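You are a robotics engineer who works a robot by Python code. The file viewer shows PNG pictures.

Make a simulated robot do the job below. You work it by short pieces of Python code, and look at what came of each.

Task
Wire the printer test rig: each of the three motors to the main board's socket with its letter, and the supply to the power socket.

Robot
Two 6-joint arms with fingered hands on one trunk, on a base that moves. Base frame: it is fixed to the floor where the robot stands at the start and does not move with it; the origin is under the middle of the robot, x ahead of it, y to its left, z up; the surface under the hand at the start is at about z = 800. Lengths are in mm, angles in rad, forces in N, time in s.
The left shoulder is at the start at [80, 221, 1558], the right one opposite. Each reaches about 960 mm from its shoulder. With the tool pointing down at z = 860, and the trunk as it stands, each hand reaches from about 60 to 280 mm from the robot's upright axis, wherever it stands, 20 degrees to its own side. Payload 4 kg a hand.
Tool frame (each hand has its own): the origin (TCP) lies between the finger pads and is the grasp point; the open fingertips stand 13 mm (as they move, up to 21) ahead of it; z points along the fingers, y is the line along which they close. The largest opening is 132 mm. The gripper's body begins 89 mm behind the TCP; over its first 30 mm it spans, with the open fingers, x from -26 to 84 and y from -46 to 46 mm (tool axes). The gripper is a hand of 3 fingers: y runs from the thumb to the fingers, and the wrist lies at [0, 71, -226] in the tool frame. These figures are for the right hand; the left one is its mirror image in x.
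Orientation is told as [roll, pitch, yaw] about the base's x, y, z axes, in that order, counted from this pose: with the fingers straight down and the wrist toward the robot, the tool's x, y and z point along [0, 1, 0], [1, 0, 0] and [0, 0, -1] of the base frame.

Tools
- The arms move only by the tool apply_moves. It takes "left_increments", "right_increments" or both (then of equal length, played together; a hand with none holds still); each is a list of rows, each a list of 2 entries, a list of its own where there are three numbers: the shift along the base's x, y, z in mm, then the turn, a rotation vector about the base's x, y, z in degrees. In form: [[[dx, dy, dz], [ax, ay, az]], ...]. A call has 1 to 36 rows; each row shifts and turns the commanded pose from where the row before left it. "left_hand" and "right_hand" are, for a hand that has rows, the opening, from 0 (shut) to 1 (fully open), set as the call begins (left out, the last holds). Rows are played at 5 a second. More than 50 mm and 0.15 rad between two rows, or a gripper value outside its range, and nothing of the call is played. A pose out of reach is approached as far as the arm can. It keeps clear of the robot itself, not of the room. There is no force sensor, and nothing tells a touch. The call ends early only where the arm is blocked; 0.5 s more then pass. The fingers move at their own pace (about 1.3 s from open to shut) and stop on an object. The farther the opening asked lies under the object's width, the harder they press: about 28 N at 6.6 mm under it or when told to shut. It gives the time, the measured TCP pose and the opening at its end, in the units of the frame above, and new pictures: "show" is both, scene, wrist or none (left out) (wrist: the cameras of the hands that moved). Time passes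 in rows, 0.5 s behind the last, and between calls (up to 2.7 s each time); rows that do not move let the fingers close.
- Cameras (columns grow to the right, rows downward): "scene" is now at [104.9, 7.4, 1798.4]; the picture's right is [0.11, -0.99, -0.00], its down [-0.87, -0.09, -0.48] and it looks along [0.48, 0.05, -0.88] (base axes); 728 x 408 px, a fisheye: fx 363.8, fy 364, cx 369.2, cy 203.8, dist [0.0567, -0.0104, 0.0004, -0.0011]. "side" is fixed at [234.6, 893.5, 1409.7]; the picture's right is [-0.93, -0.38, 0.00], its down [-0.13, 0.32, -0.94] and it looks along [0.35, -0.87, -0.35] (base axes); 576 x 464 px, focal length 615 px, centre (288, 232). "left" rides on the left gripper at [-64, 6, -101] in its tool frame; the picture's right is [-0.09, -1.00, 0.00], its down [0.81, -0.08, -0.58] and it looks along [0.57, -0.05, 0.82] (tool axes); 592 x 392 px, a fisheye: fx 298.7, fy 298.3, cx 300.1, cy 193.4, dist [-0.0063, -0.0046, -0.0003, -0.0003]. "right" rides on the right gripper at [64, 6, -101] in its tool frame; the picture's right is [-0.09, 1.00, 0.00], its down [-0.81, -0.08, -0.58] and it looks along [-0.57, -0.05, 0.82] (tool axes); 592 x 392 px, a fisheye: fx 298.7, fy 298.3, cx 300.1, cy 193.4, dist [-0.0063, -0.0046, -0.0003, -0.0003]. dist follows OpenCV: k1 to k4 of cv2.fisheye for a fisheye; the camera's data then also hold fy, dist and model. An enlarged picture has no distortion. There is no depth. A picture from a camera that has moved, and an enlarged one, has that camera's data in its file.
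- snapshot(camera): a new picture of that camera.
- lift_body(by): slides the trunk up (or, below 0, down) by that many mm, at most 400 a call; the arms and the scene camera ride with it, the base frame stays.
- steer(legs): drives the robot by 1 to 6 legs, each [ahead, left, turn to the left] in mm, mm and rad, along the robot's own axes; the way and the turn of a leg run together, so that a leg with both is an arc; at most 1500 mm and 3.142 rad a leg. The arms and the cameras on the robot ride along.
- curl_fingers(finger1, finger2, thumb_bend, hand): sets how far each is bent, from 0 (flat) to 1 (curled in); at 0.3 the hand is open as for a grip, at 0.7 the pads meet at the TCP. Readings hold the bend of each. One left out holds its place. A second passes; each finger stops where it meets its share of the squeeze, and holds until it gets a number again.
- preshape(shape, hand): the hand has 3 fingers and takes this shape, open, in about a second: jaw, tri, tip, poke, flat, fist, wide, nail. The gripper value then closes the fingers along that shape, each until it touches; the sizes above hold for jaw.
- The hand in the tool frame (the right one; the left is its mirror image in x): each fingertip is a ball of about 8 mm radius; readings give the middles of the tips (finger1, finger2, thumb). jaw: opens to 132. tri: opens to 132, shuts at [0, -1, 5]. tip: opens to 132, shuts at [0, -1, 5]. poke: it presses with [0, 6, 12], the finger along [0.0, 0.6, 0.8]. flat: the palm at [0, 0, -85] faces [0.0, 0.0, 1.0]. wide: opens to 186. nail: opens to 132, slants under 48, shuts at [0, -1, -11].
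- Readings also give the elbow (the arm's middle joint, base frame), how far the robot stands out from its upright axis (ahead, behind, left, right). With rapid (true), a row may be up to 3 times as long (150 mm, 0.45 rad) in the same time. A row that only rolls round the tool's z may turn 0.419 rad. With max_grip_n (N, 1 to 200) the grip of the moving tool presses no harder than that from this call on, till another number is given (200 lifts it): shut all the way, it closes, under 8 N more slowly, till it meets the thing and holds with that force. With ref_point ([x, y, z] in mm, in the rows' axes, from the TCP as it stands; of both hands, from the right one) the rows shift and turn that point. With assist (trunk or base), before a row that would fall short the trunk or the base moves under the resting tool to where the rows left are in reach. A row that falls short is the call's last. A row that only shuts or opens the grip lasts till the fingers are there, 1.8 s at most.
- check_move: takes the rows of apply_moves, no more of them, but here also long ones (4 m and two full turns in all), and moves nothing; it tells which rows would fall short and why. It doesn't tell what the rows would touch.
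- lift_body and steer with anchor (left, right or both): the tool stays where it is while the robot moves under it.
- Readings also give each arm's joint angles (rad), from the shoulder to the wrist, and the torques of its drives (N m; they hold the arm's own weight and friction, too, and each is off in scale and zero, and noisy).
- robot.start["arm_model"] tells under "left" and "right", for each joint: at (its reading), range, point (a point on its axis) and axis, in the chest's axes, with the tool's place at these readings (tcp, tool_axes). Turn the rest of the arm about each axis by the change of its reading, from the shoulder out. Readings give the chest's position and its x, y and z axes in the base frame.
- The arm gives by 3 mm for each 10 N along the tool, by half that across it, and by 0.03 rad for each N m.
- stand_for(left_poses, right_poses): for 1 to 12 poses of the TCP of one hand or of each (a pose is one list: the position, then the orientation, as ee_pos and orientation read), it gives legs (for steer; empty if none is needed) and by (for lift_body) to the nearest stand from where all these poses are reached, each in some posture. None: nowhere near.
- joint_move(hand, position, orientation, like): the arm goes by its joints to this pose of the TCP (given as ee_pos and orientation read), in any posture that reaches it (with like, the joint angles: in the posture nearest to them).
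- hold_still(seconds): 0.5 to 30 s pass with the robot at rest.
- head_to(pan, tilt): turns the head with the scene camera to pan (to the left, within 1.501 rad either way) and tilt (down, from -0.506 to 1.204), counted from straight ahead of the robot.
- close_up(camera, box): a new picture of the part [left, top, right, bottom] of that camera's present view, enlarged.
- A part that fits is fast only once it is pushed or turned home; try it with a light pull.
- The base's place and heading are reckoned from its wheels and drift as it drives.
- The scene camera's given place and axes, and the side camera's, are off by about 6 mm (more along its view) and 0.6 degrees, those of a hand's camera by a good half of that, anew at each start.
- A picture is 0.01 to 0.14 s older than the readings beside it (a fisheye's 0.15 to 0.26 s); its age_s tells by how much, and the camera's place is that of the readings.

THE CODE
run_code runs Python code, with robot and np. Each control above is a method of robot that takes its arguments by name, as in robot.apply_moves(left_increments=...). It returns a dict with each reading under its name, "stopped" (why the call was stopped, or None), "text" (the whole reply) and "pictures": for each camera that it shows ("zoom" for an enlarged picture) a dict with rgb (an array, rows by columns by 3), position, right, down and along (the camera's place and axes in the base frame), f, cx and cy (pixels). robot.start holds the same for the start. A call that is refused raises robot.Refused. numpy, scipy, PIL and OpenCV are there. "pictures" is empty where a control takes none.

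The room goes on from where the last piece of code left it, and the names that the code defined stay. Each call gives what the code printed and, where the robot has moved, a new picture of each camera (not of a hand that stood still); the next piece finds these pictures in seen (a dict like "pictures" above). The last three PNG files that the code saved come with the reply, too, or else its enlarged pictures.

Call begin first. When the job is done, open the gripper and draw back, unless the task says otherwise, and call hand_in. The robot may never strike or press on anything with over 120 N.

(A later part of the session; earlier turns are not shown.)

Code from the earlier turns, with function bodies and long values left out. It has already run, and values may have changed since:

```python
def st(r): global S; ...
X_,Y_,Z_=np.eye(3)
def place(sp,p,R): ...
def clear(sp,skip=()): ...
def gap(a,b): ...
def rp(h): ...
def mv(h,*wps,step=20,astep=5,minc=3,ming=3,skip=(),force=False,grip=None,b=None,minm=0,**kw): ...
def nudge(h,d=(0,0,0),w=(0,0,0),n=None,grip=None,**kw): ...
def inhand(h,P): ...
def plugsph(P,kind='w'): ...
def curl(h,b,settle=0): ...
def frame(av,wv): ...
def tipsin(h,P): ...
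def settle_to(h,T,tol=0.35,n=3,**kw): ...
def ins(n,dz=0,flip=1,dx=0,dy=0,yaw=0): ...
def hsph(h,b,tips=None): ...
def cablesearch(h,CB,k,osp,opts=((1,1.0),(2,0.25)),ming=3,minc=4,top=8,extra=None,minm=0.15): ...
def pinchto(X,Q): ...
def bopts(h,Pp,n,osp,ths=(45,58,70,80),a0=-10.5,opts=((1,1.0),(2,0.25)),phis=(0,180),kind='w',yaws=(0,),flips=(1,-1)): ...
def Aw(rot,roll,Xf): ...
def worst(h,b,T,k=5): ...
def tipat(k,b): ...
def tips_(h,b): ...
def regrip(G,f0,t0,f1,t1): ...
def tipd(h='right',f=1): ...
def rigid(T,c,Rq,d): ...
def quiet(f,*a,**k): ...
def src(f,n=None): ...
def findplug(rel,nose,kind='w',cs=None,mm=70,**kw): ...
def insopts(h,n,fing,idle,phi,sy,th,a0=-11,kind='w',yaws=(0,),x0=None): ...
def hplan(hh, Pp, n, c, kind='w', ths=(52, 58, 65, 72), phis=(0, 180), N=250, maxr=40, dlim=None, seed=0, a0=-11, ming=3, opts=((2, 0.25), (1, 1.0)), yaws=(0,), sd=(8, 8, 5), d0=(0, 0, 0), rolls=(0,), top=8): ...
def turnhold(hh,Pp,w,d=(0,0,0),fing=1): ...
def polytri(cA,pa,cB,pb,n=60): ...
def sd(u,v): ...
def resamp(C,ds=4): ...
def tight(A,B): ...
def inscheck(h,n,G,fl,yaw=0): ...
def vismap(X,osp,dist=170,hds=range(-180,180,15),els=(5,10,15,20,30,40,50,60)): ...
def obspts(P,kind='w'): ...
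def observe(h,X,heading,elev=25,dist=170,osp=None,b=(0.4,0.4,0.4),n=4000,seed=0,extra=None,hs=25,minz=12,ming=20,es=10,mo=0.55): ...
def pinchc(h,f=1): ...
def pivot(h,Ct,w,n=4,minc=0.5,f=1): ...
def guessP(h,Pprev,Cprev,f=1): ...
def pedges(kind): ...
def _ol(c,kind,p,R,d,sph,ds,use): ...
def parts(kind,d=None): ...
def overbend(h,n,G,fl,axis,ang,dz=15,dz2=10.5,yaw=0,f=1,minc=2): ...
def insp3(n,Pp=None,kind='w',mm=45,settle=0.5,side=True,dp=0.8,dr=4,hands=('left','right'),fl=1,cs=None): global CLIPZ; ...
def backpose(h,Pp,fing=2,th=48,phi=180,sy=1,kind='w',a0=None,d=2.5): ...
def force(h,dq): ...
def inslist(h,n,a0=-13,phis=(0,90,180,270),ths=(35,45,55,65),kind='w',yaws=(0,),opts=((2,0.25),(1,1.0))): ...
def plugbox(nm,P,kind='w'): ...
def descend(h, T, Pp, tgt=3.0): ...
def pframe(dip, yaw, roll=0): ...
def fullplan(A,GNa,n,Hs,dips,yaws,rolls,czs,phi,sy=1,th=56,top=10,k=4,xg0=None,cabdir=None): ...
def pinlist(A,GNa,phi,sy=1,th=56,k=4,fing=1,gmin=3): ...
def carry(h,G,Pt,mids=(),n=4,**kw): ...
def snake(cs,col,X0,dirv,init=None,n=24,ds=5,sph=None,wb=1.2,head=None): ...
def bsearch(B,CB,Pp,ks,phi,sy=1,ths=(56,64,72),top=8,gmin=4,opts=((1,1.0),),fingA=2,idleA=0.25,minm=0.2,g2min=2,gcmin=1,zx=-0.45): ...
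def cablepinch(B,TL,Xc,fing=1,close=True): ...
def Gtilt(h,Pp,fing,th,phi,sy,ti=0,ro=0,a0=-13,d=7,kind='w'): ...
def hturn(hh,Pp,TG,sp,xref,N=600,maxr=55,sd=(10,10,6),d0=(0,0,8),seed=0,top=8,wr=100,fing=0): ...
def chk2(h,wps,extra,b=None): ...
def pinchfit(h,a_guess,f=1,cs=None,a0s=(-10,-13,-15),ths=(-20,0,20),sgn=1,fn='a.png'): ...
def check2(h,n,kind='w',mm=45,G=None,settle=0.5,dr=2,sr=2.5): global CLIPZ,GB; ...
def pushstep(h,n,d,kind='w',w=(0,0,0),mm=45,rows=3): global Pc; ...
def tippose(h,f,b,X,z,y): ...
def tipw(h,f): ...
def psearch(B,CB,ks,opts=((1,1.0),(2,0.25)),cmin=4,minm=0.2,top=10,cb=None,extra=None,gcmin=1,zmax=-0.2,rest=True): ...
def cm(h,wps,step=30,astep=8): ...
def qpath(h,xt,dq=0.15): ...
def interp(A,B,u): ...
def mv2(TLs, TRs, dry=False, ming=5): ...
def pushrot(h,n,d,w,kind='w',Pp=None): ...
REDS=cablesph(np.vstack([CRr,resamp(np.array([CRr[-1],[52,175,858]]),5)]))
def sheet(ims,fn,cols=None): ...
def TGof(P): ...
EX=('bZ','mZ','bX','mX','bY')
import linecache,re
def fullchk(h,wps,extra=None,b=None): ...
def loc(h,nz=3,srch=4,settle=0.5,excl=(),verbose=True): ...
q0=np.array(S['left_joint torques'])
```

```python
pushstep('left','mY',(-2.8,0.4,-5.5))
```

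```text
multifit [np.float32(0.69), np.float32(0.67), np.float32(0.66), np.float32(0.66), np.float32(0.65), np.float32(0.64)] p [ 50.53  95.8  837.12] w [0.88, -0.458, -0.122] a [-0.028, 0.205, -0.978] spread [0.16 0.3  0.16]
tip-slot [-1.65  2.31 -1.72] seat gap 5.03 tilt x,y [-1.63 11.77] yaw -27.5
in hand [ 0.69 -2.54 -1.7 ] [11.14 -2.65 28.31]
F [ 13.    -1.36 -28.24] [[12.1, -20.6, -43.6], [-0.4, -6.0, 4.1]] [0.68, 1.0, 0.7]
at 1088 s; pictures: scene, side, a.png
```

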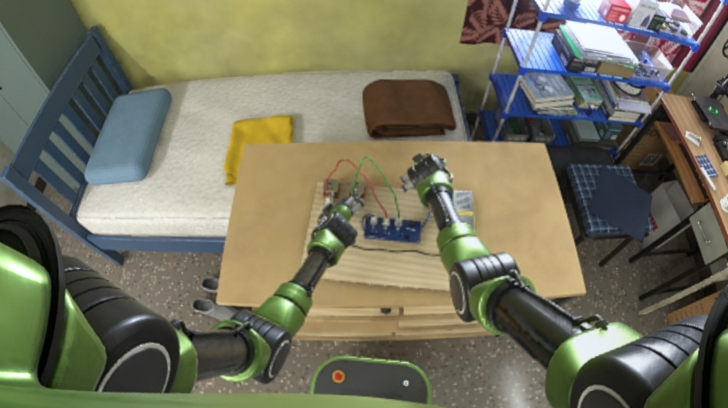

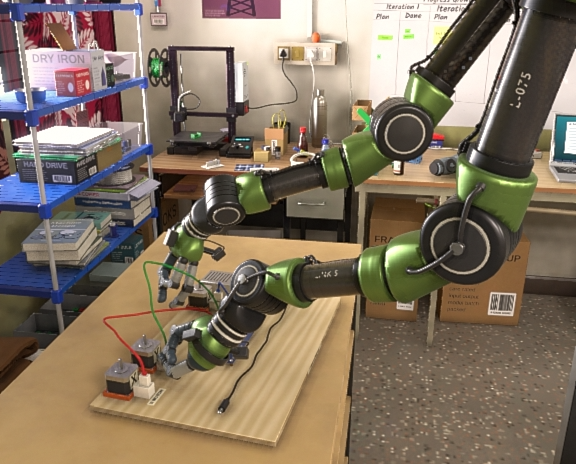

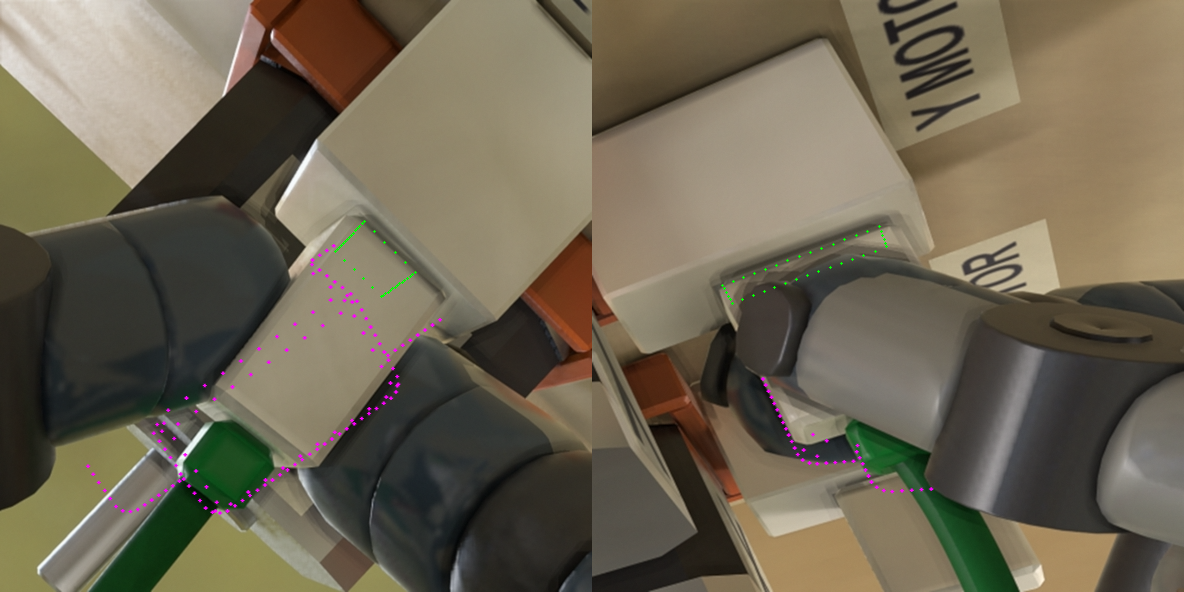

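```python
GB=inhand('left',ins('mY',0,-1)); Pc=check2('left','mY',dr=3,sr=4); print(tipsin('left',Pc),S['left_fingertips'])
```

```text
multifit [np.float32(0.82), np.float32(0.81), np.float32(0.81), np.float32(0.8), np.float32(0.8), np.float32(0.79)] p [ 52.69  96.23 830.92] w [0.99, 0.033, -0.138] a [-0.135, -0.07, -0.988] spread [0.26 0.19 0.1 ]
tip-slot [-0.23  0.84 -7.99] seat gap -1.17 tilt x,y [-7.74 -4.01] yaw 1.9
in hand [-1.68 -2.78  0.28] [-3.87 -7.7  -2.24]
[[ -2.76  10.48 -11.28]
 [-32.85 -40.32 -28.98]
 [  1.1  -11.47  -9.9 ]] [[-12.1, 10.5, 3.9], [12.1, -20.6, -43.6], [0.3, -8.2, 1.7]]
at 1089 s; pictures: scene, side, a.png
```

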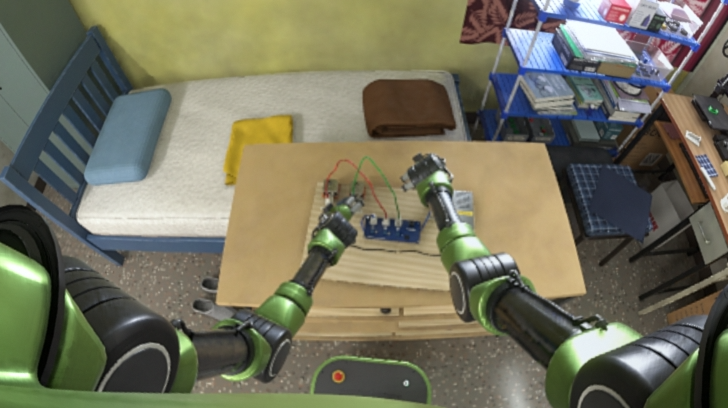

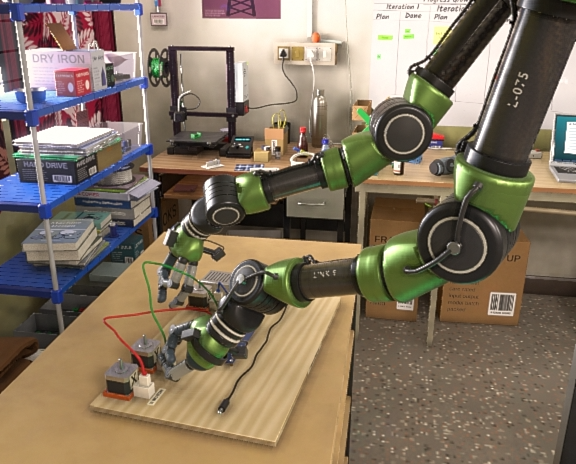

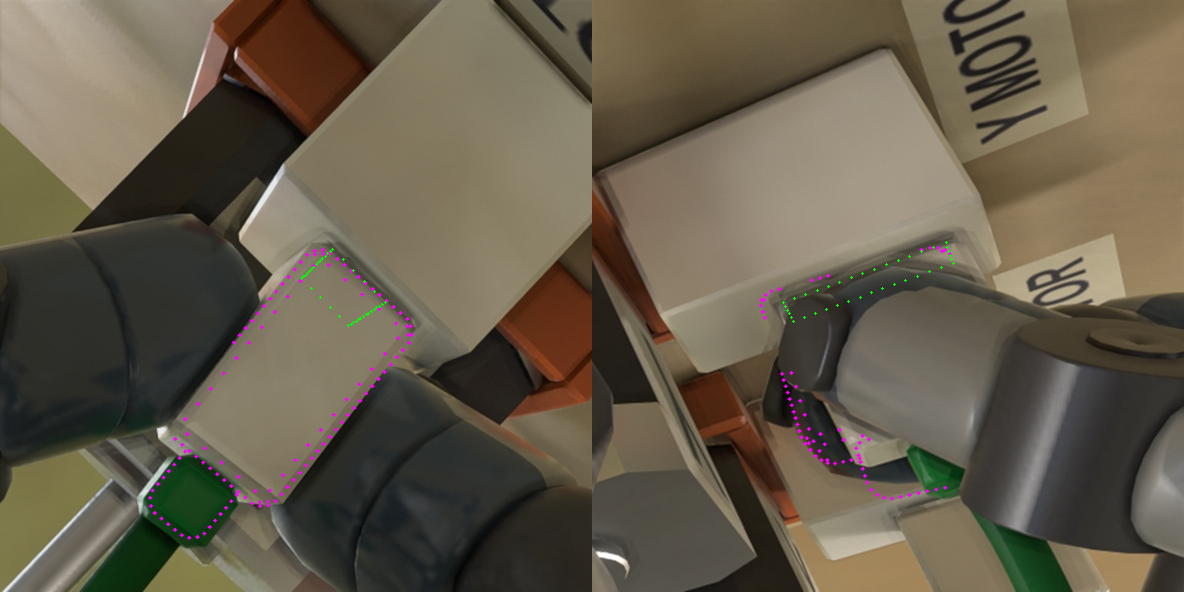

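```python
print('F',force('left',np.array(S['left_joint torques'])-q0))
nudge('left',(2.5,-0.5,6),n=3); st(robot.hold_still(seconds=0.5)); print('F',force('left',np.array(S['left_joint torques'])-q0))
nudge('left',(1,0,3),n=3); st(robot.hold_still(seconds=0.5)); print('F',force('left',np.array(S['left_joint torques'])-q0),S['left_fingertips'])
loc('left',settle=0,verbose=False,excl=EX+('mY',)); GB=inhand('left',ins('mY',0,-1)); Pc=check2('left','mY',dr=2,sr=3)
```

```text
F [  3.9    1.92 -20.45]
F [ 2.32  2.32 -8.3 ]
F [ 0.45  3.89 -2.01] [[-12.2, 9.8, 3.4], [12.1, -20.6, -43.6], [-0.4, -7.9, 2.7]]
multifit [np.float32(0.87), np.float32(0.87), np.float32(0.87), np.float32(0.87), np.float32(0.87), np.float32(0.87)] p [ 51.97  95.57 831.81] w [1.0, -0.025, 0.006] a [0.002, -0.138, -0.99] spread [0.02 0.08 0.02]
tip-slot [-0.   -0.29 -7.12] seat gap -0.29 tilt x,y [ 0.12 -7.88] yaw -1.4
in hand [-0.02 -0.66  0.29] [-7.9   0.21  1.45]
at 1092 s; pictures: scene, side, a.png
```

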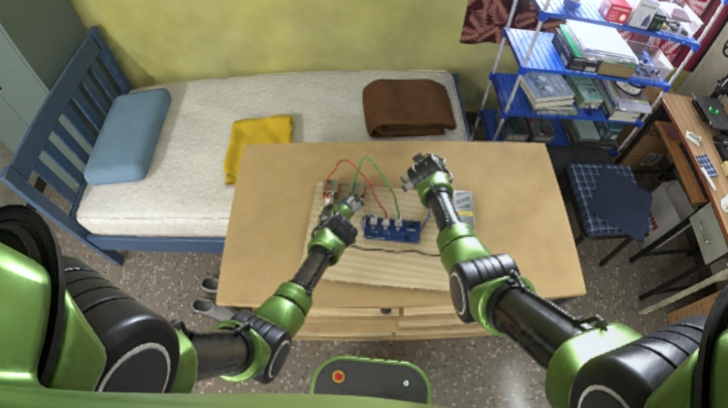

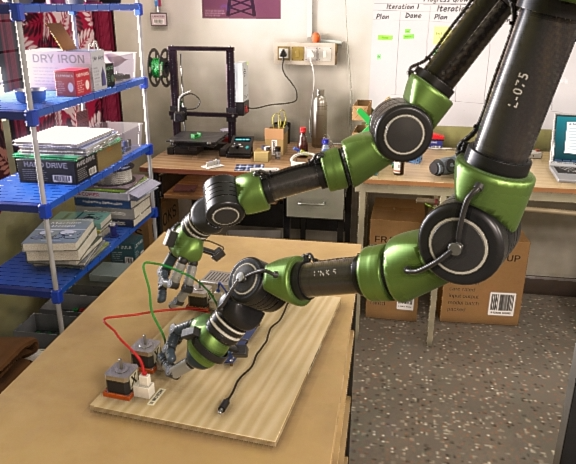

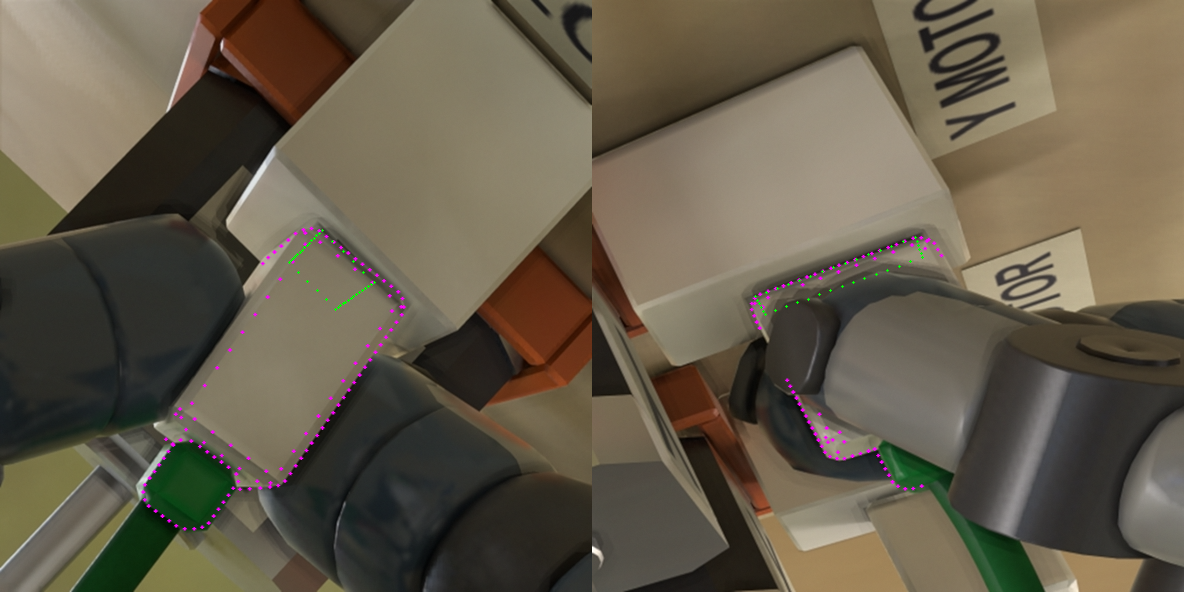

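```python
pushstep('left','mY',(-0.5,-3.0,-3))
```

```text
multifit [np.float32(0.88), np.float32(0.88), np.float32(0.88), np.float32(0.88), np.float32(0.88), np.float32(0.88)] p [ 51.96  95.35 831.88] w [0.999, -0.042, 0.011] a [0.005, -0.139, -0.99] spread [0.01 0.01 0.  ]
tip-slot [ 0.01 -0.52 -7.05] seat gap -0.22 tilt x,y [ 0.31 -7.96] yaw -2.4
in hand [-0.03  0.   -0.33] [-0.12 -0.09  1.12]
F [  3.97  -2.   -11.31] [[12.1, -20.6, -43.6], [-0.4, -7.9, 2.7]] [0.69, 1.0, 0.72]
at 1093 s; pictures: scene, side, a.png
```

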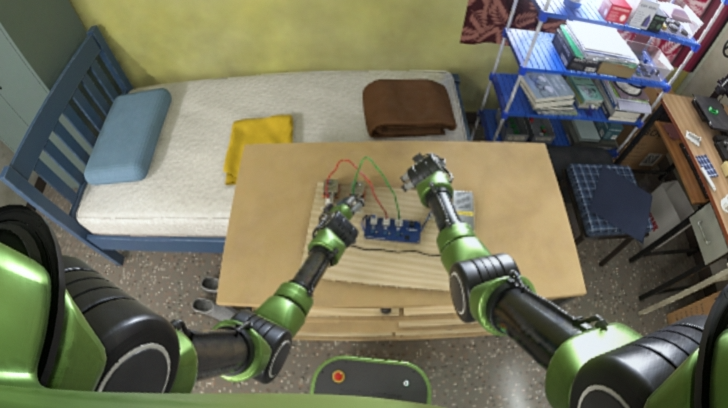

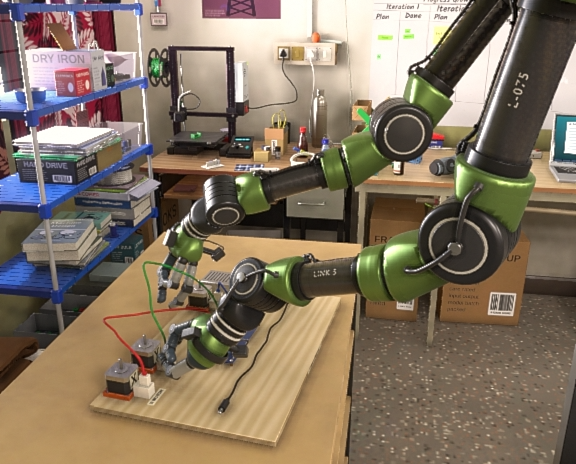

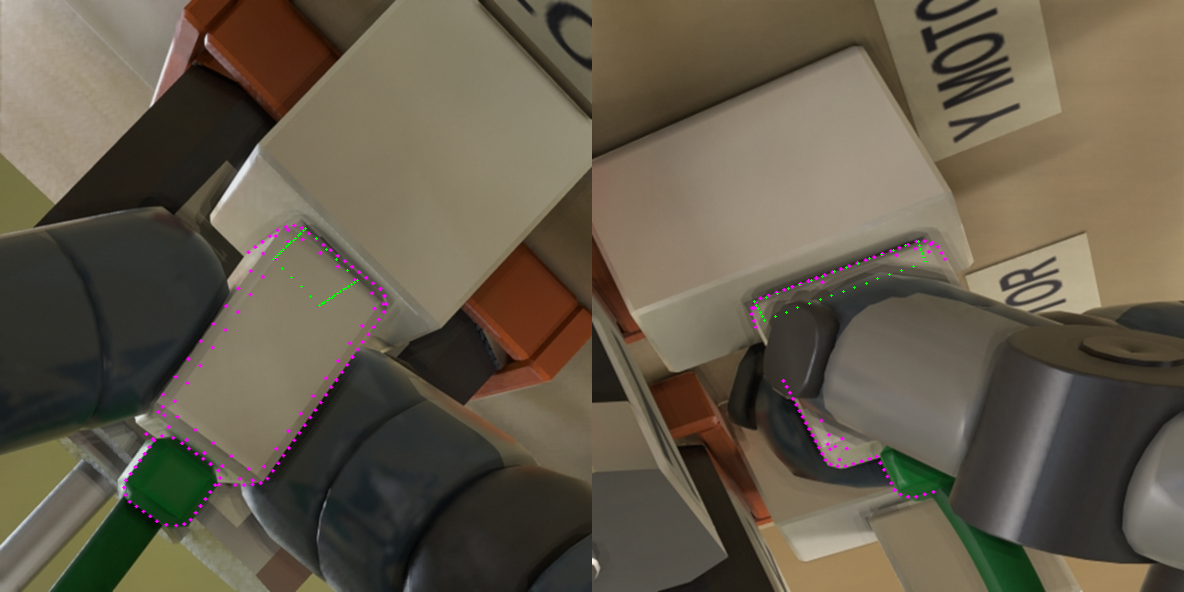

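```python
pushstep('left','mY',(-0.5,-3.0,0),w=(3,0,0))
```

```text
multifit [np.float32(0.88), np.float32(0.88), np.float32(0.87), np.float32(0.87), np.float32(0.87), np.float32(0.86)] p [ 52.11  95.09 831.89] w [0.998, -0.065, 0.008] a [0.007, -0.027, -1.0] spread [0.03 0.18 0.06]
tip-slot [ 0.17  0.   -7.1 ] seat gap -0.2 tilt x,y [ 0.38 -1.52] yaw -3.7
in hand [ 0.66  0.44 -0.96] [ 3.62 -0.09  1.28]
F [ 2.36 -6.23 -9.6 ] [[12.1, -20.6, -43.6], [0.3, -6.3, 3.8]] [0.69, 1.0, 0.7]
at 1095 s; pictures: scene, side, a.png
```

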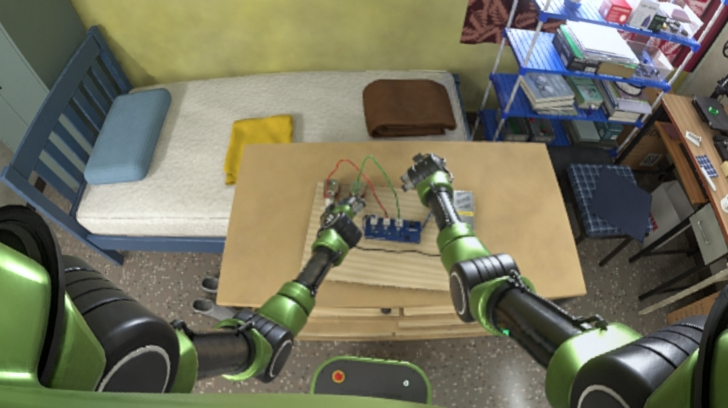

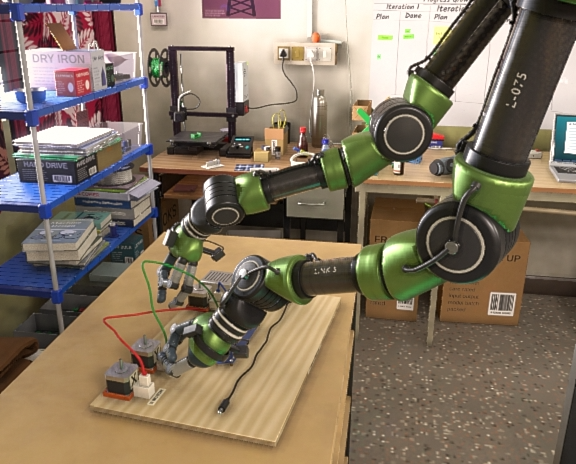

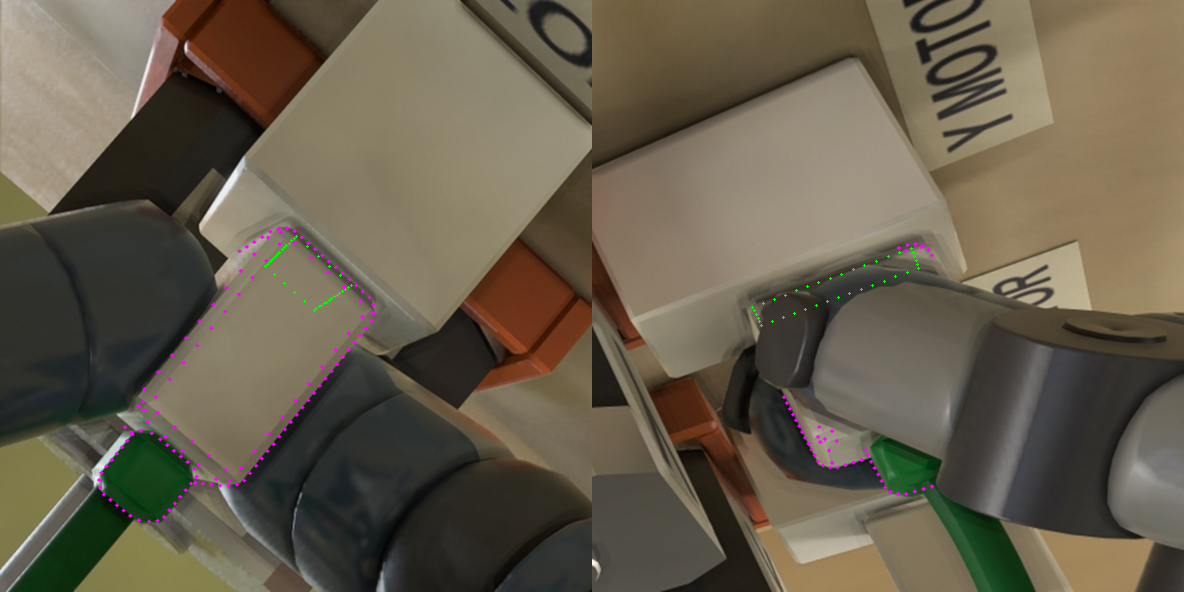

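```python
nudge('left',(0.5,2.8,5),n=3); st(robot.hold_still(seconds=0.5)); print('F',force('left',np.array(S['left_joint torques'])-q0))
nudge('left',(0.3,0,2),n=2); st(robot.hold_still(seconds=0.5)); print('F',force('left',np.array(S['left_joint torques'])-q0))
nudge('left',(-0.3,0,-1.5),n=2)
curl('left',[0.645,None,0.645],0.8)
p,R=rp('left')
mv('left',(p-R[:,2]*12,R),(p-R[:,2]*38,R),step=6,minc=-3)
src(insp3)
insp3('mY',fl=-1)
```

```text
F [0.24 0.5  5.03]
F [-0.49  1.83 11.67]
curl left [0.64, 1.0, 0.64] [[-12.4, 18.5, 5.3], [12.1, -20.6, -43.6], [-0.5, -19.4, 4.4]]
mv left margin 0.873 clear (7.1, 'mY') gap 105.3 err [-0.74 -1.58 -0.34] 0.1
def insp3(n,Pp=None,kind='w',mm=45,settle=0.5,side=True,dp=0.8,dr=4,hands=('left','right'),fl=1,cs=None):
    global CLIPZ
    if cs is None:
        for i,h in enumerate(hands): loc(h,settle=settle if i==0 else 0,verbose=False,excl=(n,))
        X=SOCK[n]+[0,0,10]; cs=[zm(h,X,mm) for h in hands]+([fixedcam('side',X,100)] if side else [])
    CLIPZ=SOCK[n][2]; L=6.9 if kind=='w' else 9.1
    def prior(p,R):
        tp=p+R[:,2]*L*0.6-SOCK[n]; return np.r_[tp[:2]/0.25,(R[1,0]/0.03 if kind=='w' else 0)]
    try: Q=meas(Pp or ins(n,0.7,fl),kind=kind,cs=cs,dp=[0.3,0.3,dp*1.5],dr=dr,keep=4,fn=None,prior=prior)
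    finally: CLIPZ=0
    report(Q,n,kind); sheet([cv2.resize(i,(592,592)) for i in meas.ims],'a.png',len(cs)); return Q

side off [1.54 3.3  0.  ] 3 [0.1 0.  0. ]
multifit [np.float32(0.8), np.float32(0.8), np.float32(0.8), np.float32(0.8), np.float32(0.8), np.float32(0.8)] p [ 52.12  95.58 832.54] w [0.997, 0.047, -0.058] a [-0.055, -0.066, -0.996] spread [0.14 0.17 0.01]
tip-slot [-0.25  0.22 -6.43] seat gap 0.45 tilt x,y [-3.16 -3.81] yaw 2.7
at 1103 s; pictures: scene, left, side, a.png
```

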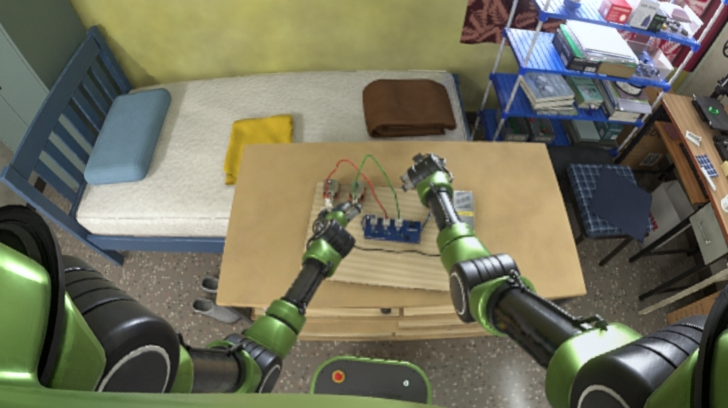

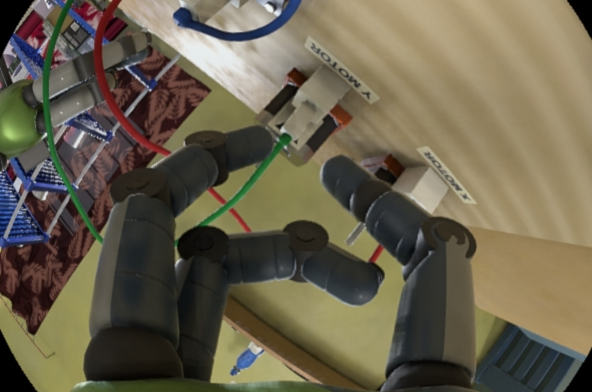

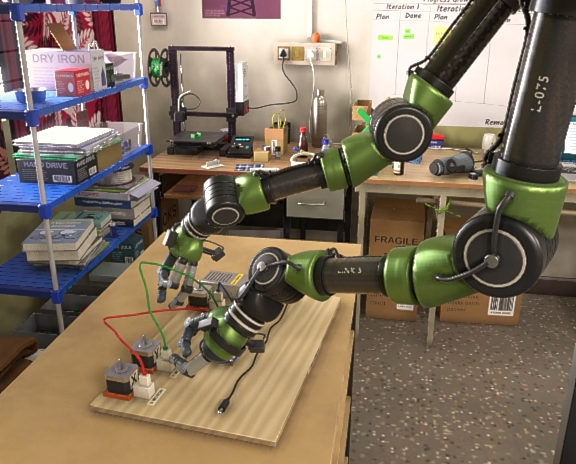

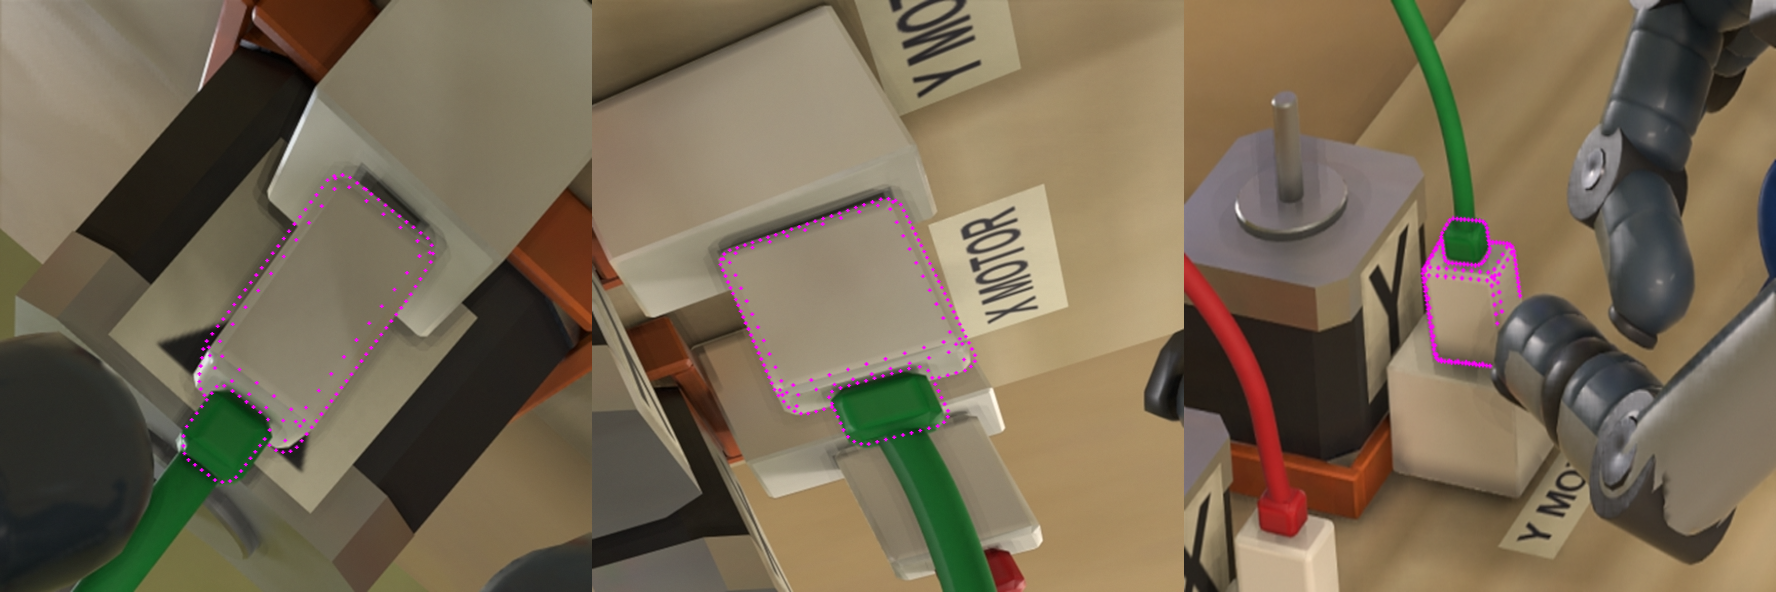

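```python
src(tippose); src(tipw)
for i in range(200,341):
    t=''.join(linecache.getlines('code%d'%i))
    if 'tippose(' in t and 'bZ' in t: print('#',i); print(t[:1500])
```

```text
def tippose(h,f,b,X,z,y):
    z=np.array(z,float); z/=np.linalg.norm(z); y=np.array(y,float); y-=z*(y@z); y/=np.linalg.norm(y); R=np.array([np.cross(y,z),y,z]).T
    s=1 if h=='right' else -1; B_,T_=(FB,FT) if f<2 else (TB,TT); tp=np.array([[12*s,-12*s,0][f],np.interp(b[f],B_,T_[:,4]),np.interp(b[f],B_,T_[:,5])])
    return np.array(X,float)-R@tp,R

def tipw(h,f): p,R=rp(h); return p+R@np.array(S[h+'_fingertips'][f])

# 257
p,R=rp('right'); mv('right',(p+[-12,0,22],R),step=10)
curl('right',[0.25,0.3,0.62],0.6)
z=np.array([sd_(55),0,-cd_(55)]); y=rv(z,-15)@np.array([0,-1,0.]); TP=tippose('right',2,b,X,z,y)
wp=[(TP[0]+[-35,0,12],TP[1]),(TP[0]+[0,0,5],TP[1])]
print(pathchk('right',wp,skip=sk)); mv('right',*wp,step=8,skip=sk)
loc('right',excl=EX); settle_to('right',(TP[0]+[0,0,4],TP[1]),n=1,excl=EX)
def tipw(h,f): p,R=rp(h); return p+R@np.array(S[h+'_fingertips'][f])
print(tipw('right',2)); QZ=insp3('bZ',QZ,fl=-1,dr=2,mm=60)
at 1103 s; pictures: none, as the robot has not moved
```

```python
QY=(np.array([52.1,95.5,832.5]),frame([-0.05,-0.06,-1],[1,0.02,0]))
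TG=Gtilt('left',(QY[0]+[0.6,0.4,0],ins('mY',0,-1)[1]),1,55,0,1,ro=3,a0=-13)
curl('left',[0.655,None,0.66],0.5)
spo=hsph('left',S['left_bend'])
print([(clear(place(spo,TG[0]-TG[1][:,2]*k,TG[1])),round(gap(place(spo,TG[0]-TG[1][:,2]*k,TG[1]),np.vstack([plugsph(QY),REDS])),1)) for k in (0,6,12,20,30)])
mv('left',(TG[0]-TG[1][:,2]*30,TG[1]),(TG[0]-TG[1][:,2]*10,TG[1]),step=6,minc=0)
loc('left',verbose=False,excl=EX+('mY',))
settle_to('left',TG,tol=0.5,n=2,excl=EX+('mY',))
QY=insp3('mY',QY,fl=-1,dr=2); print(tipsin('left',QY))
```

```text
curl left [0.65, 1.0, 0.66] [[-11.5, 16.1, 5.3], [12.1, -20.6, -43.6], [0.9, -16.5, 4.4]]
[((4.3, 'mY'), 2.3), ((7.4, 'mY'), 2.7), ((10.7, 'mY'), 5.1), ((13.4, 'loopZ'), 10.2), ((10.4, 'loopZ'), 18.2)]
mv left margin 0.845 clear (9.6, 'mY') gap 87.9 err [ 0.58 -1.22  0.05] 0.2
settled left [-0.6  -0.51 -0.28]
side off [1.56 3.1  0.  ] 3 [0.28 0.41 0.  ]
multifit [np.float32(0.88), np.float32(0.88), np.float32(0.88), np.float32(0.88), np.float32(0.88), np.float32(0.88)] p [ 52.24  95.25 832.51] w [0.999, -0.027, -0.043] a [-0.045, -0.073, -0.996] spread [0. 0. 0.]
tip-slot [-0.05 -0.16 -6.46] seat gap 0.41 tilt x,y [-2.56 -4.21] yaw -1.6
[[  1.82  17.25 -15.26]
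 [-36.31 -27.46 -44.59]
 [ -0.74 -17.2  -11.52]]
at 1110 s; pictures: scene, left, side, a.png
```

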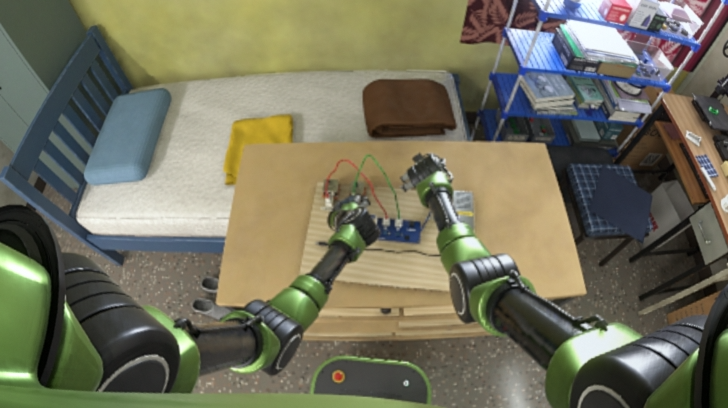

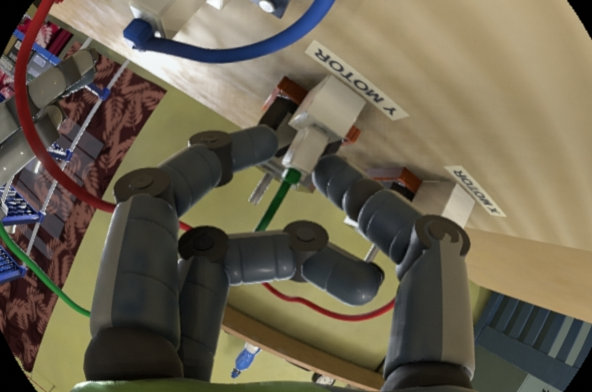

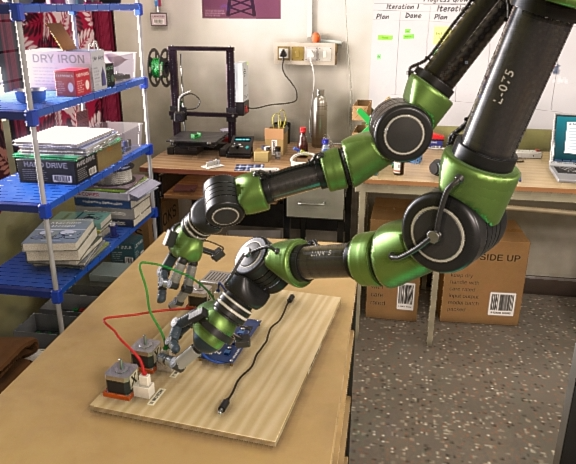

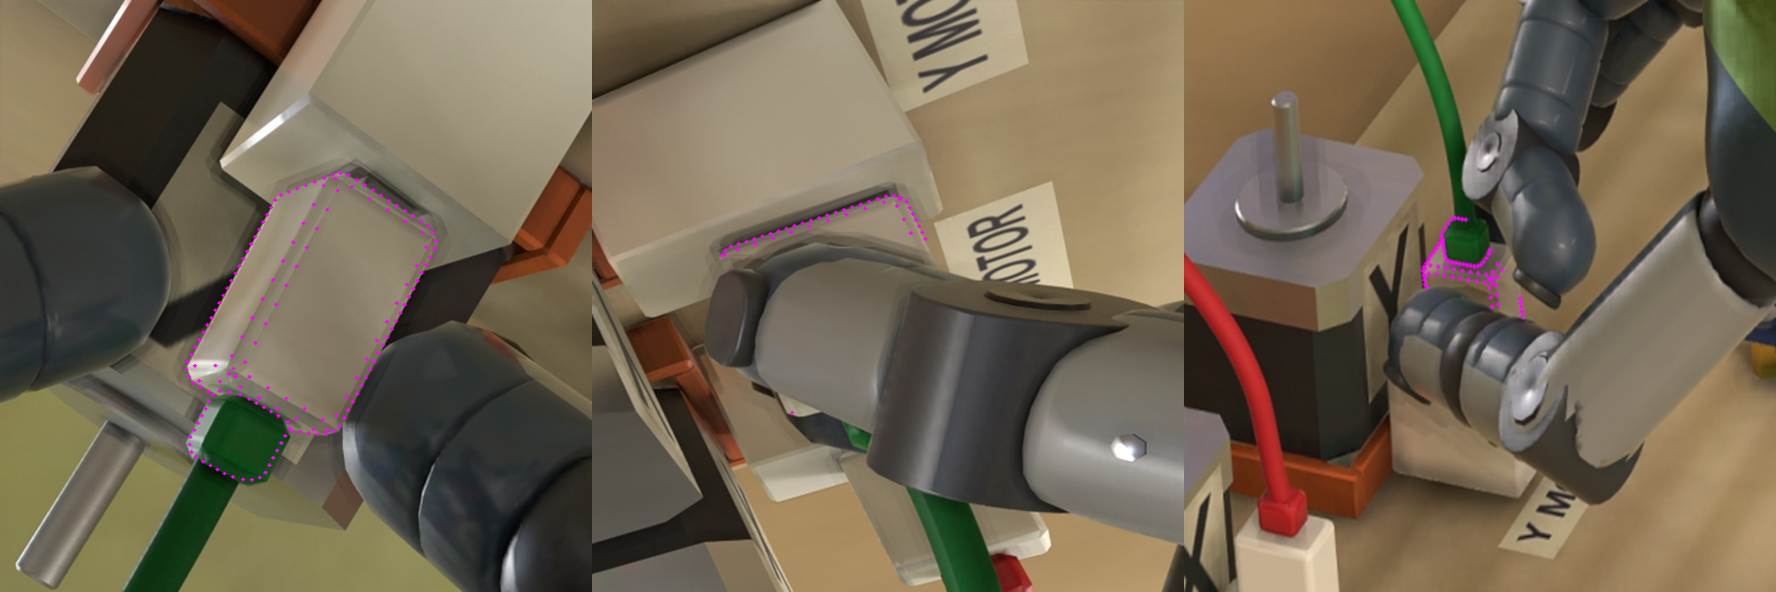

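```python
q0=np.array(S['left_joint torques'])
curl('left',[0.76,None,0.72],0.7); print('F',force('left',np.array(S['left_joint torques'])-q0))
loc('left',settle=0,verbose=False,excl=EX+('mY',)); GB=inhand('left',QY)
pushstep('left','mY',(-2.0,-1.5,-5.5))
```

```text
curl left [0.69, 1.0, 0.72] [[-11.9, 11.9, 3.9], [12.1, -20.6, -43.6], [-0.1, -5.9, 3.5]]
F [-1.84 -2.18 10.16]
multifit [np.float32(0.88), np.float32(0.88), np.float32(0.88), np.float32(0.88), np.float32(0.88), np.float32(0.87)] p [ 52.49  94.76 833.83] w [0.997, -0.071, -0.036] a [-0.034, 0.028, -0.999] spread [0.   0.02 0.  ]
tip-slot [ 0.27  0.05 -5.16] seat gap 1.73 tilt x,y [-1.97  1.61] yaw -4.1
in hand [-0.83 -2.41 -0.69] [ 5.95 -0.29  2.54]
F [ 2.44 -3.2  -6.27] [[12.1, -20.6, -43.6], [0.5, -10.9, 3.6]] [0.71, 1.0, 0.69]
at 1115 s; pictures: scene, left, side, a.png
```

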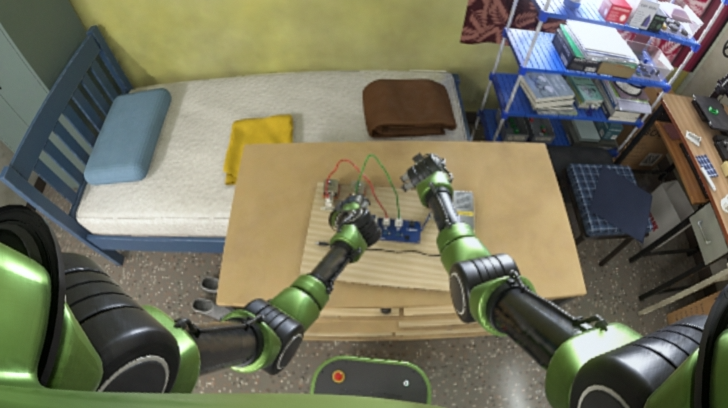

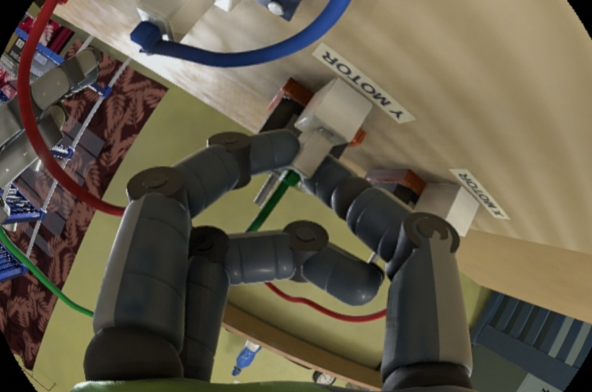

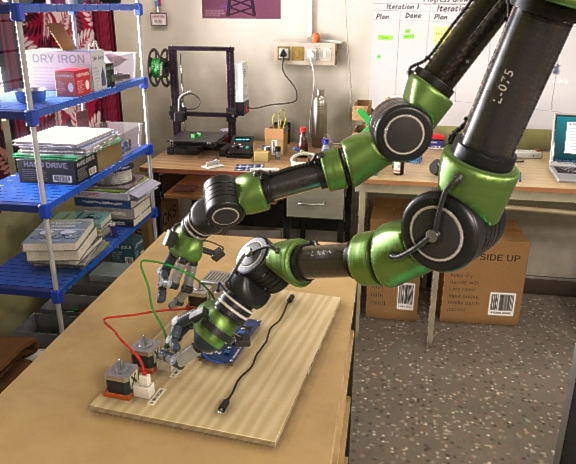

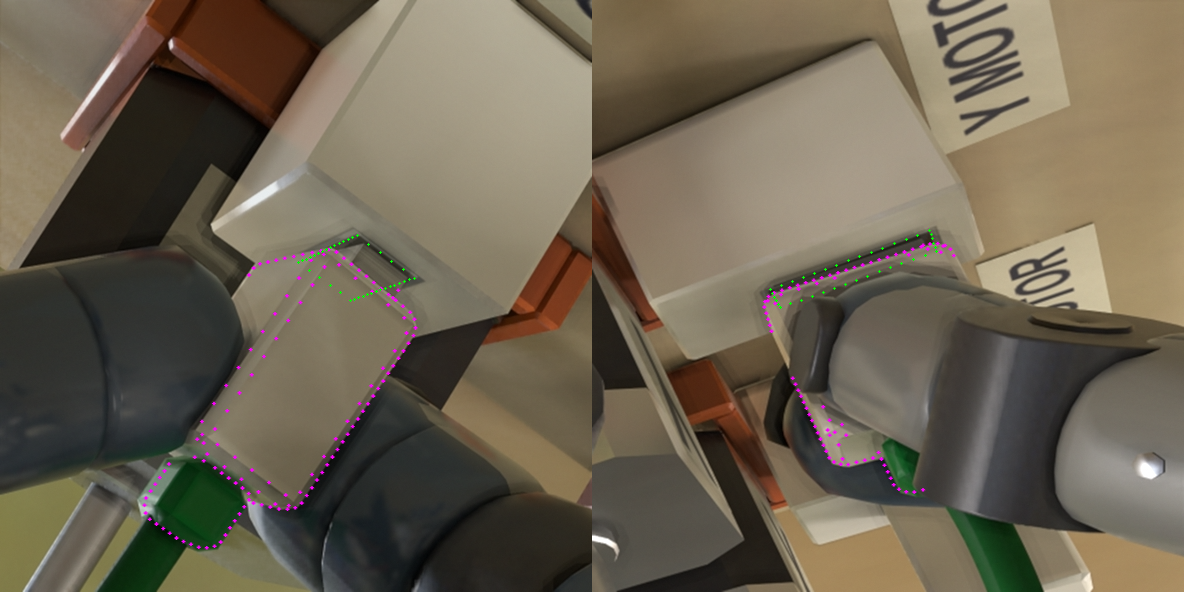

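```python
pushstep('left','mY',(-2.5,0.8,-6))
```

```text
multifit [np.float32(0.89), np.float32(0.88), np.float32(0.87), np.float32(0.87), np.float32(0.87), np.float32(0.87)] p [ 51.88  94.71 831.75] w [0.998, -0.051, 0.034] a [0.035, 0.022, -0.999] spread [0.04 0.29 0.04]
tip-slot [ 0.13 -0.04 -7.24] seat gap -0.34 tilt x,y [1.99 1.26] yaw -2.9
in hand [ 0.76  0.74 -1.85] [-0.09  3.78 -1.12]
F [  2.98  -4.64 -13.69] [[12.1, -20.6, -43.6], [0.4, -10.0, 4.1]] [0.71, 1.0, 0.69]
at 1117 s; pictures: scene, left, side, a.png
```

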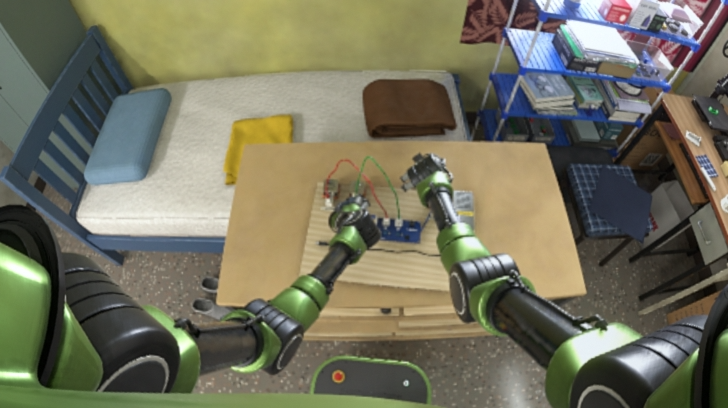

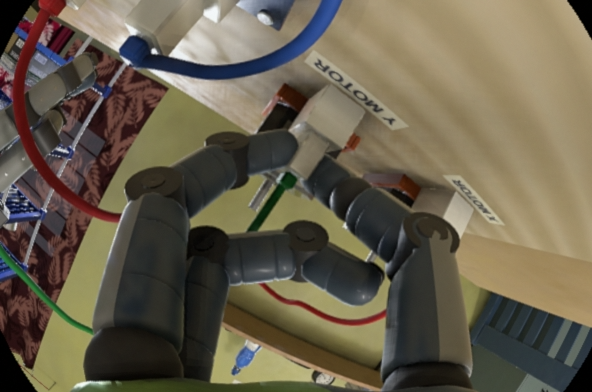

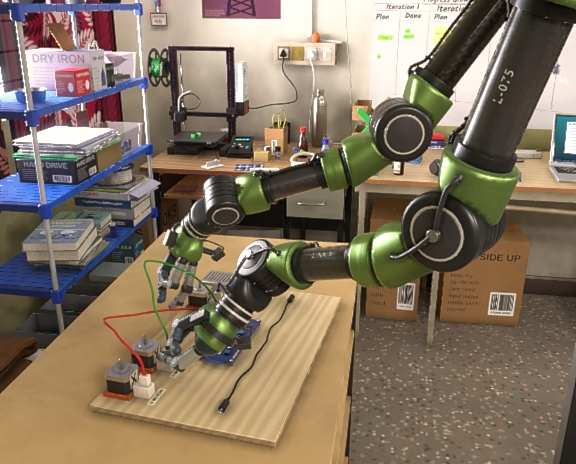

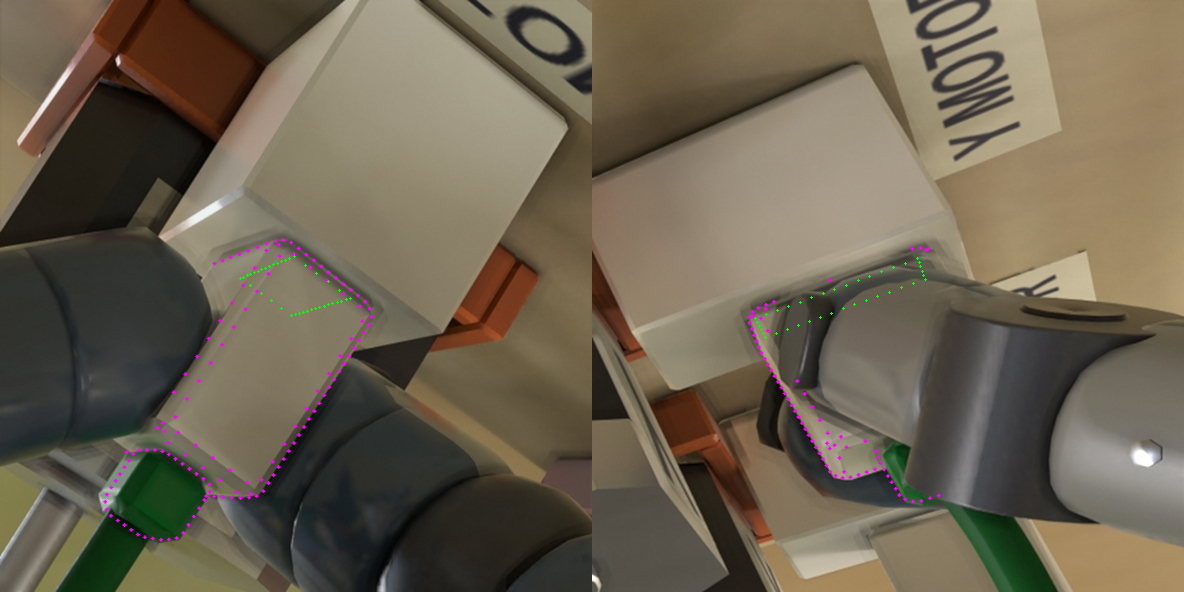

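```python
nudge('left',(1.2,1.8,3.5),n=3); st(robot.hold_still(seconds=0.5)); print('F',force('left',np.array(S['left_joint torques'])-q0))
curl('left',[0.65,None,0.65],0.8)
p,R=rp('left')
mv('left',(p-R[:,2]*6+Z_*2,R),(p-R[:,2]*14+Z_*3,R),(p-R[:,2]*38+Z_*5,R),step=6,minc=-3)
QY=insp3('mY',ins('mY',0,-1),fl=-1,dr=3)
```

```text
F [-0.72 -3.06 -1.6 ]
curl left [0.65, 1.0, 0.65] [[-12.5, 16.4, 4.9], [12.1, -20.6, -43.6], [0.1, -17.0, 4.6]]
mv left margin 0.792 clear (3.8, 'mY') gap 90.3 err [0.43 0.76 0.36] 0.2
side off [1.67 3.26 0.  ] 5 [0.23 0.35 0.  ]
multifit [np.float32(0.77), np.float32(0.77), np.float32(0.77), np.float32(0.77), np.float32(0.77), np.float32(0.77)] p [ 51.94  94.76 832.32] w [0.999, -0.036, 0.036] a [0.036, 0.019, -0.999] spread [0.03 0.02 0.11]
tip-slot [ 0.21 -0.01 -6.67] seat gap 0.22 tilt x,y [2.08 1.11] yaw -2.1
at 1124 s; pictures: scene, left, side, a.png
```

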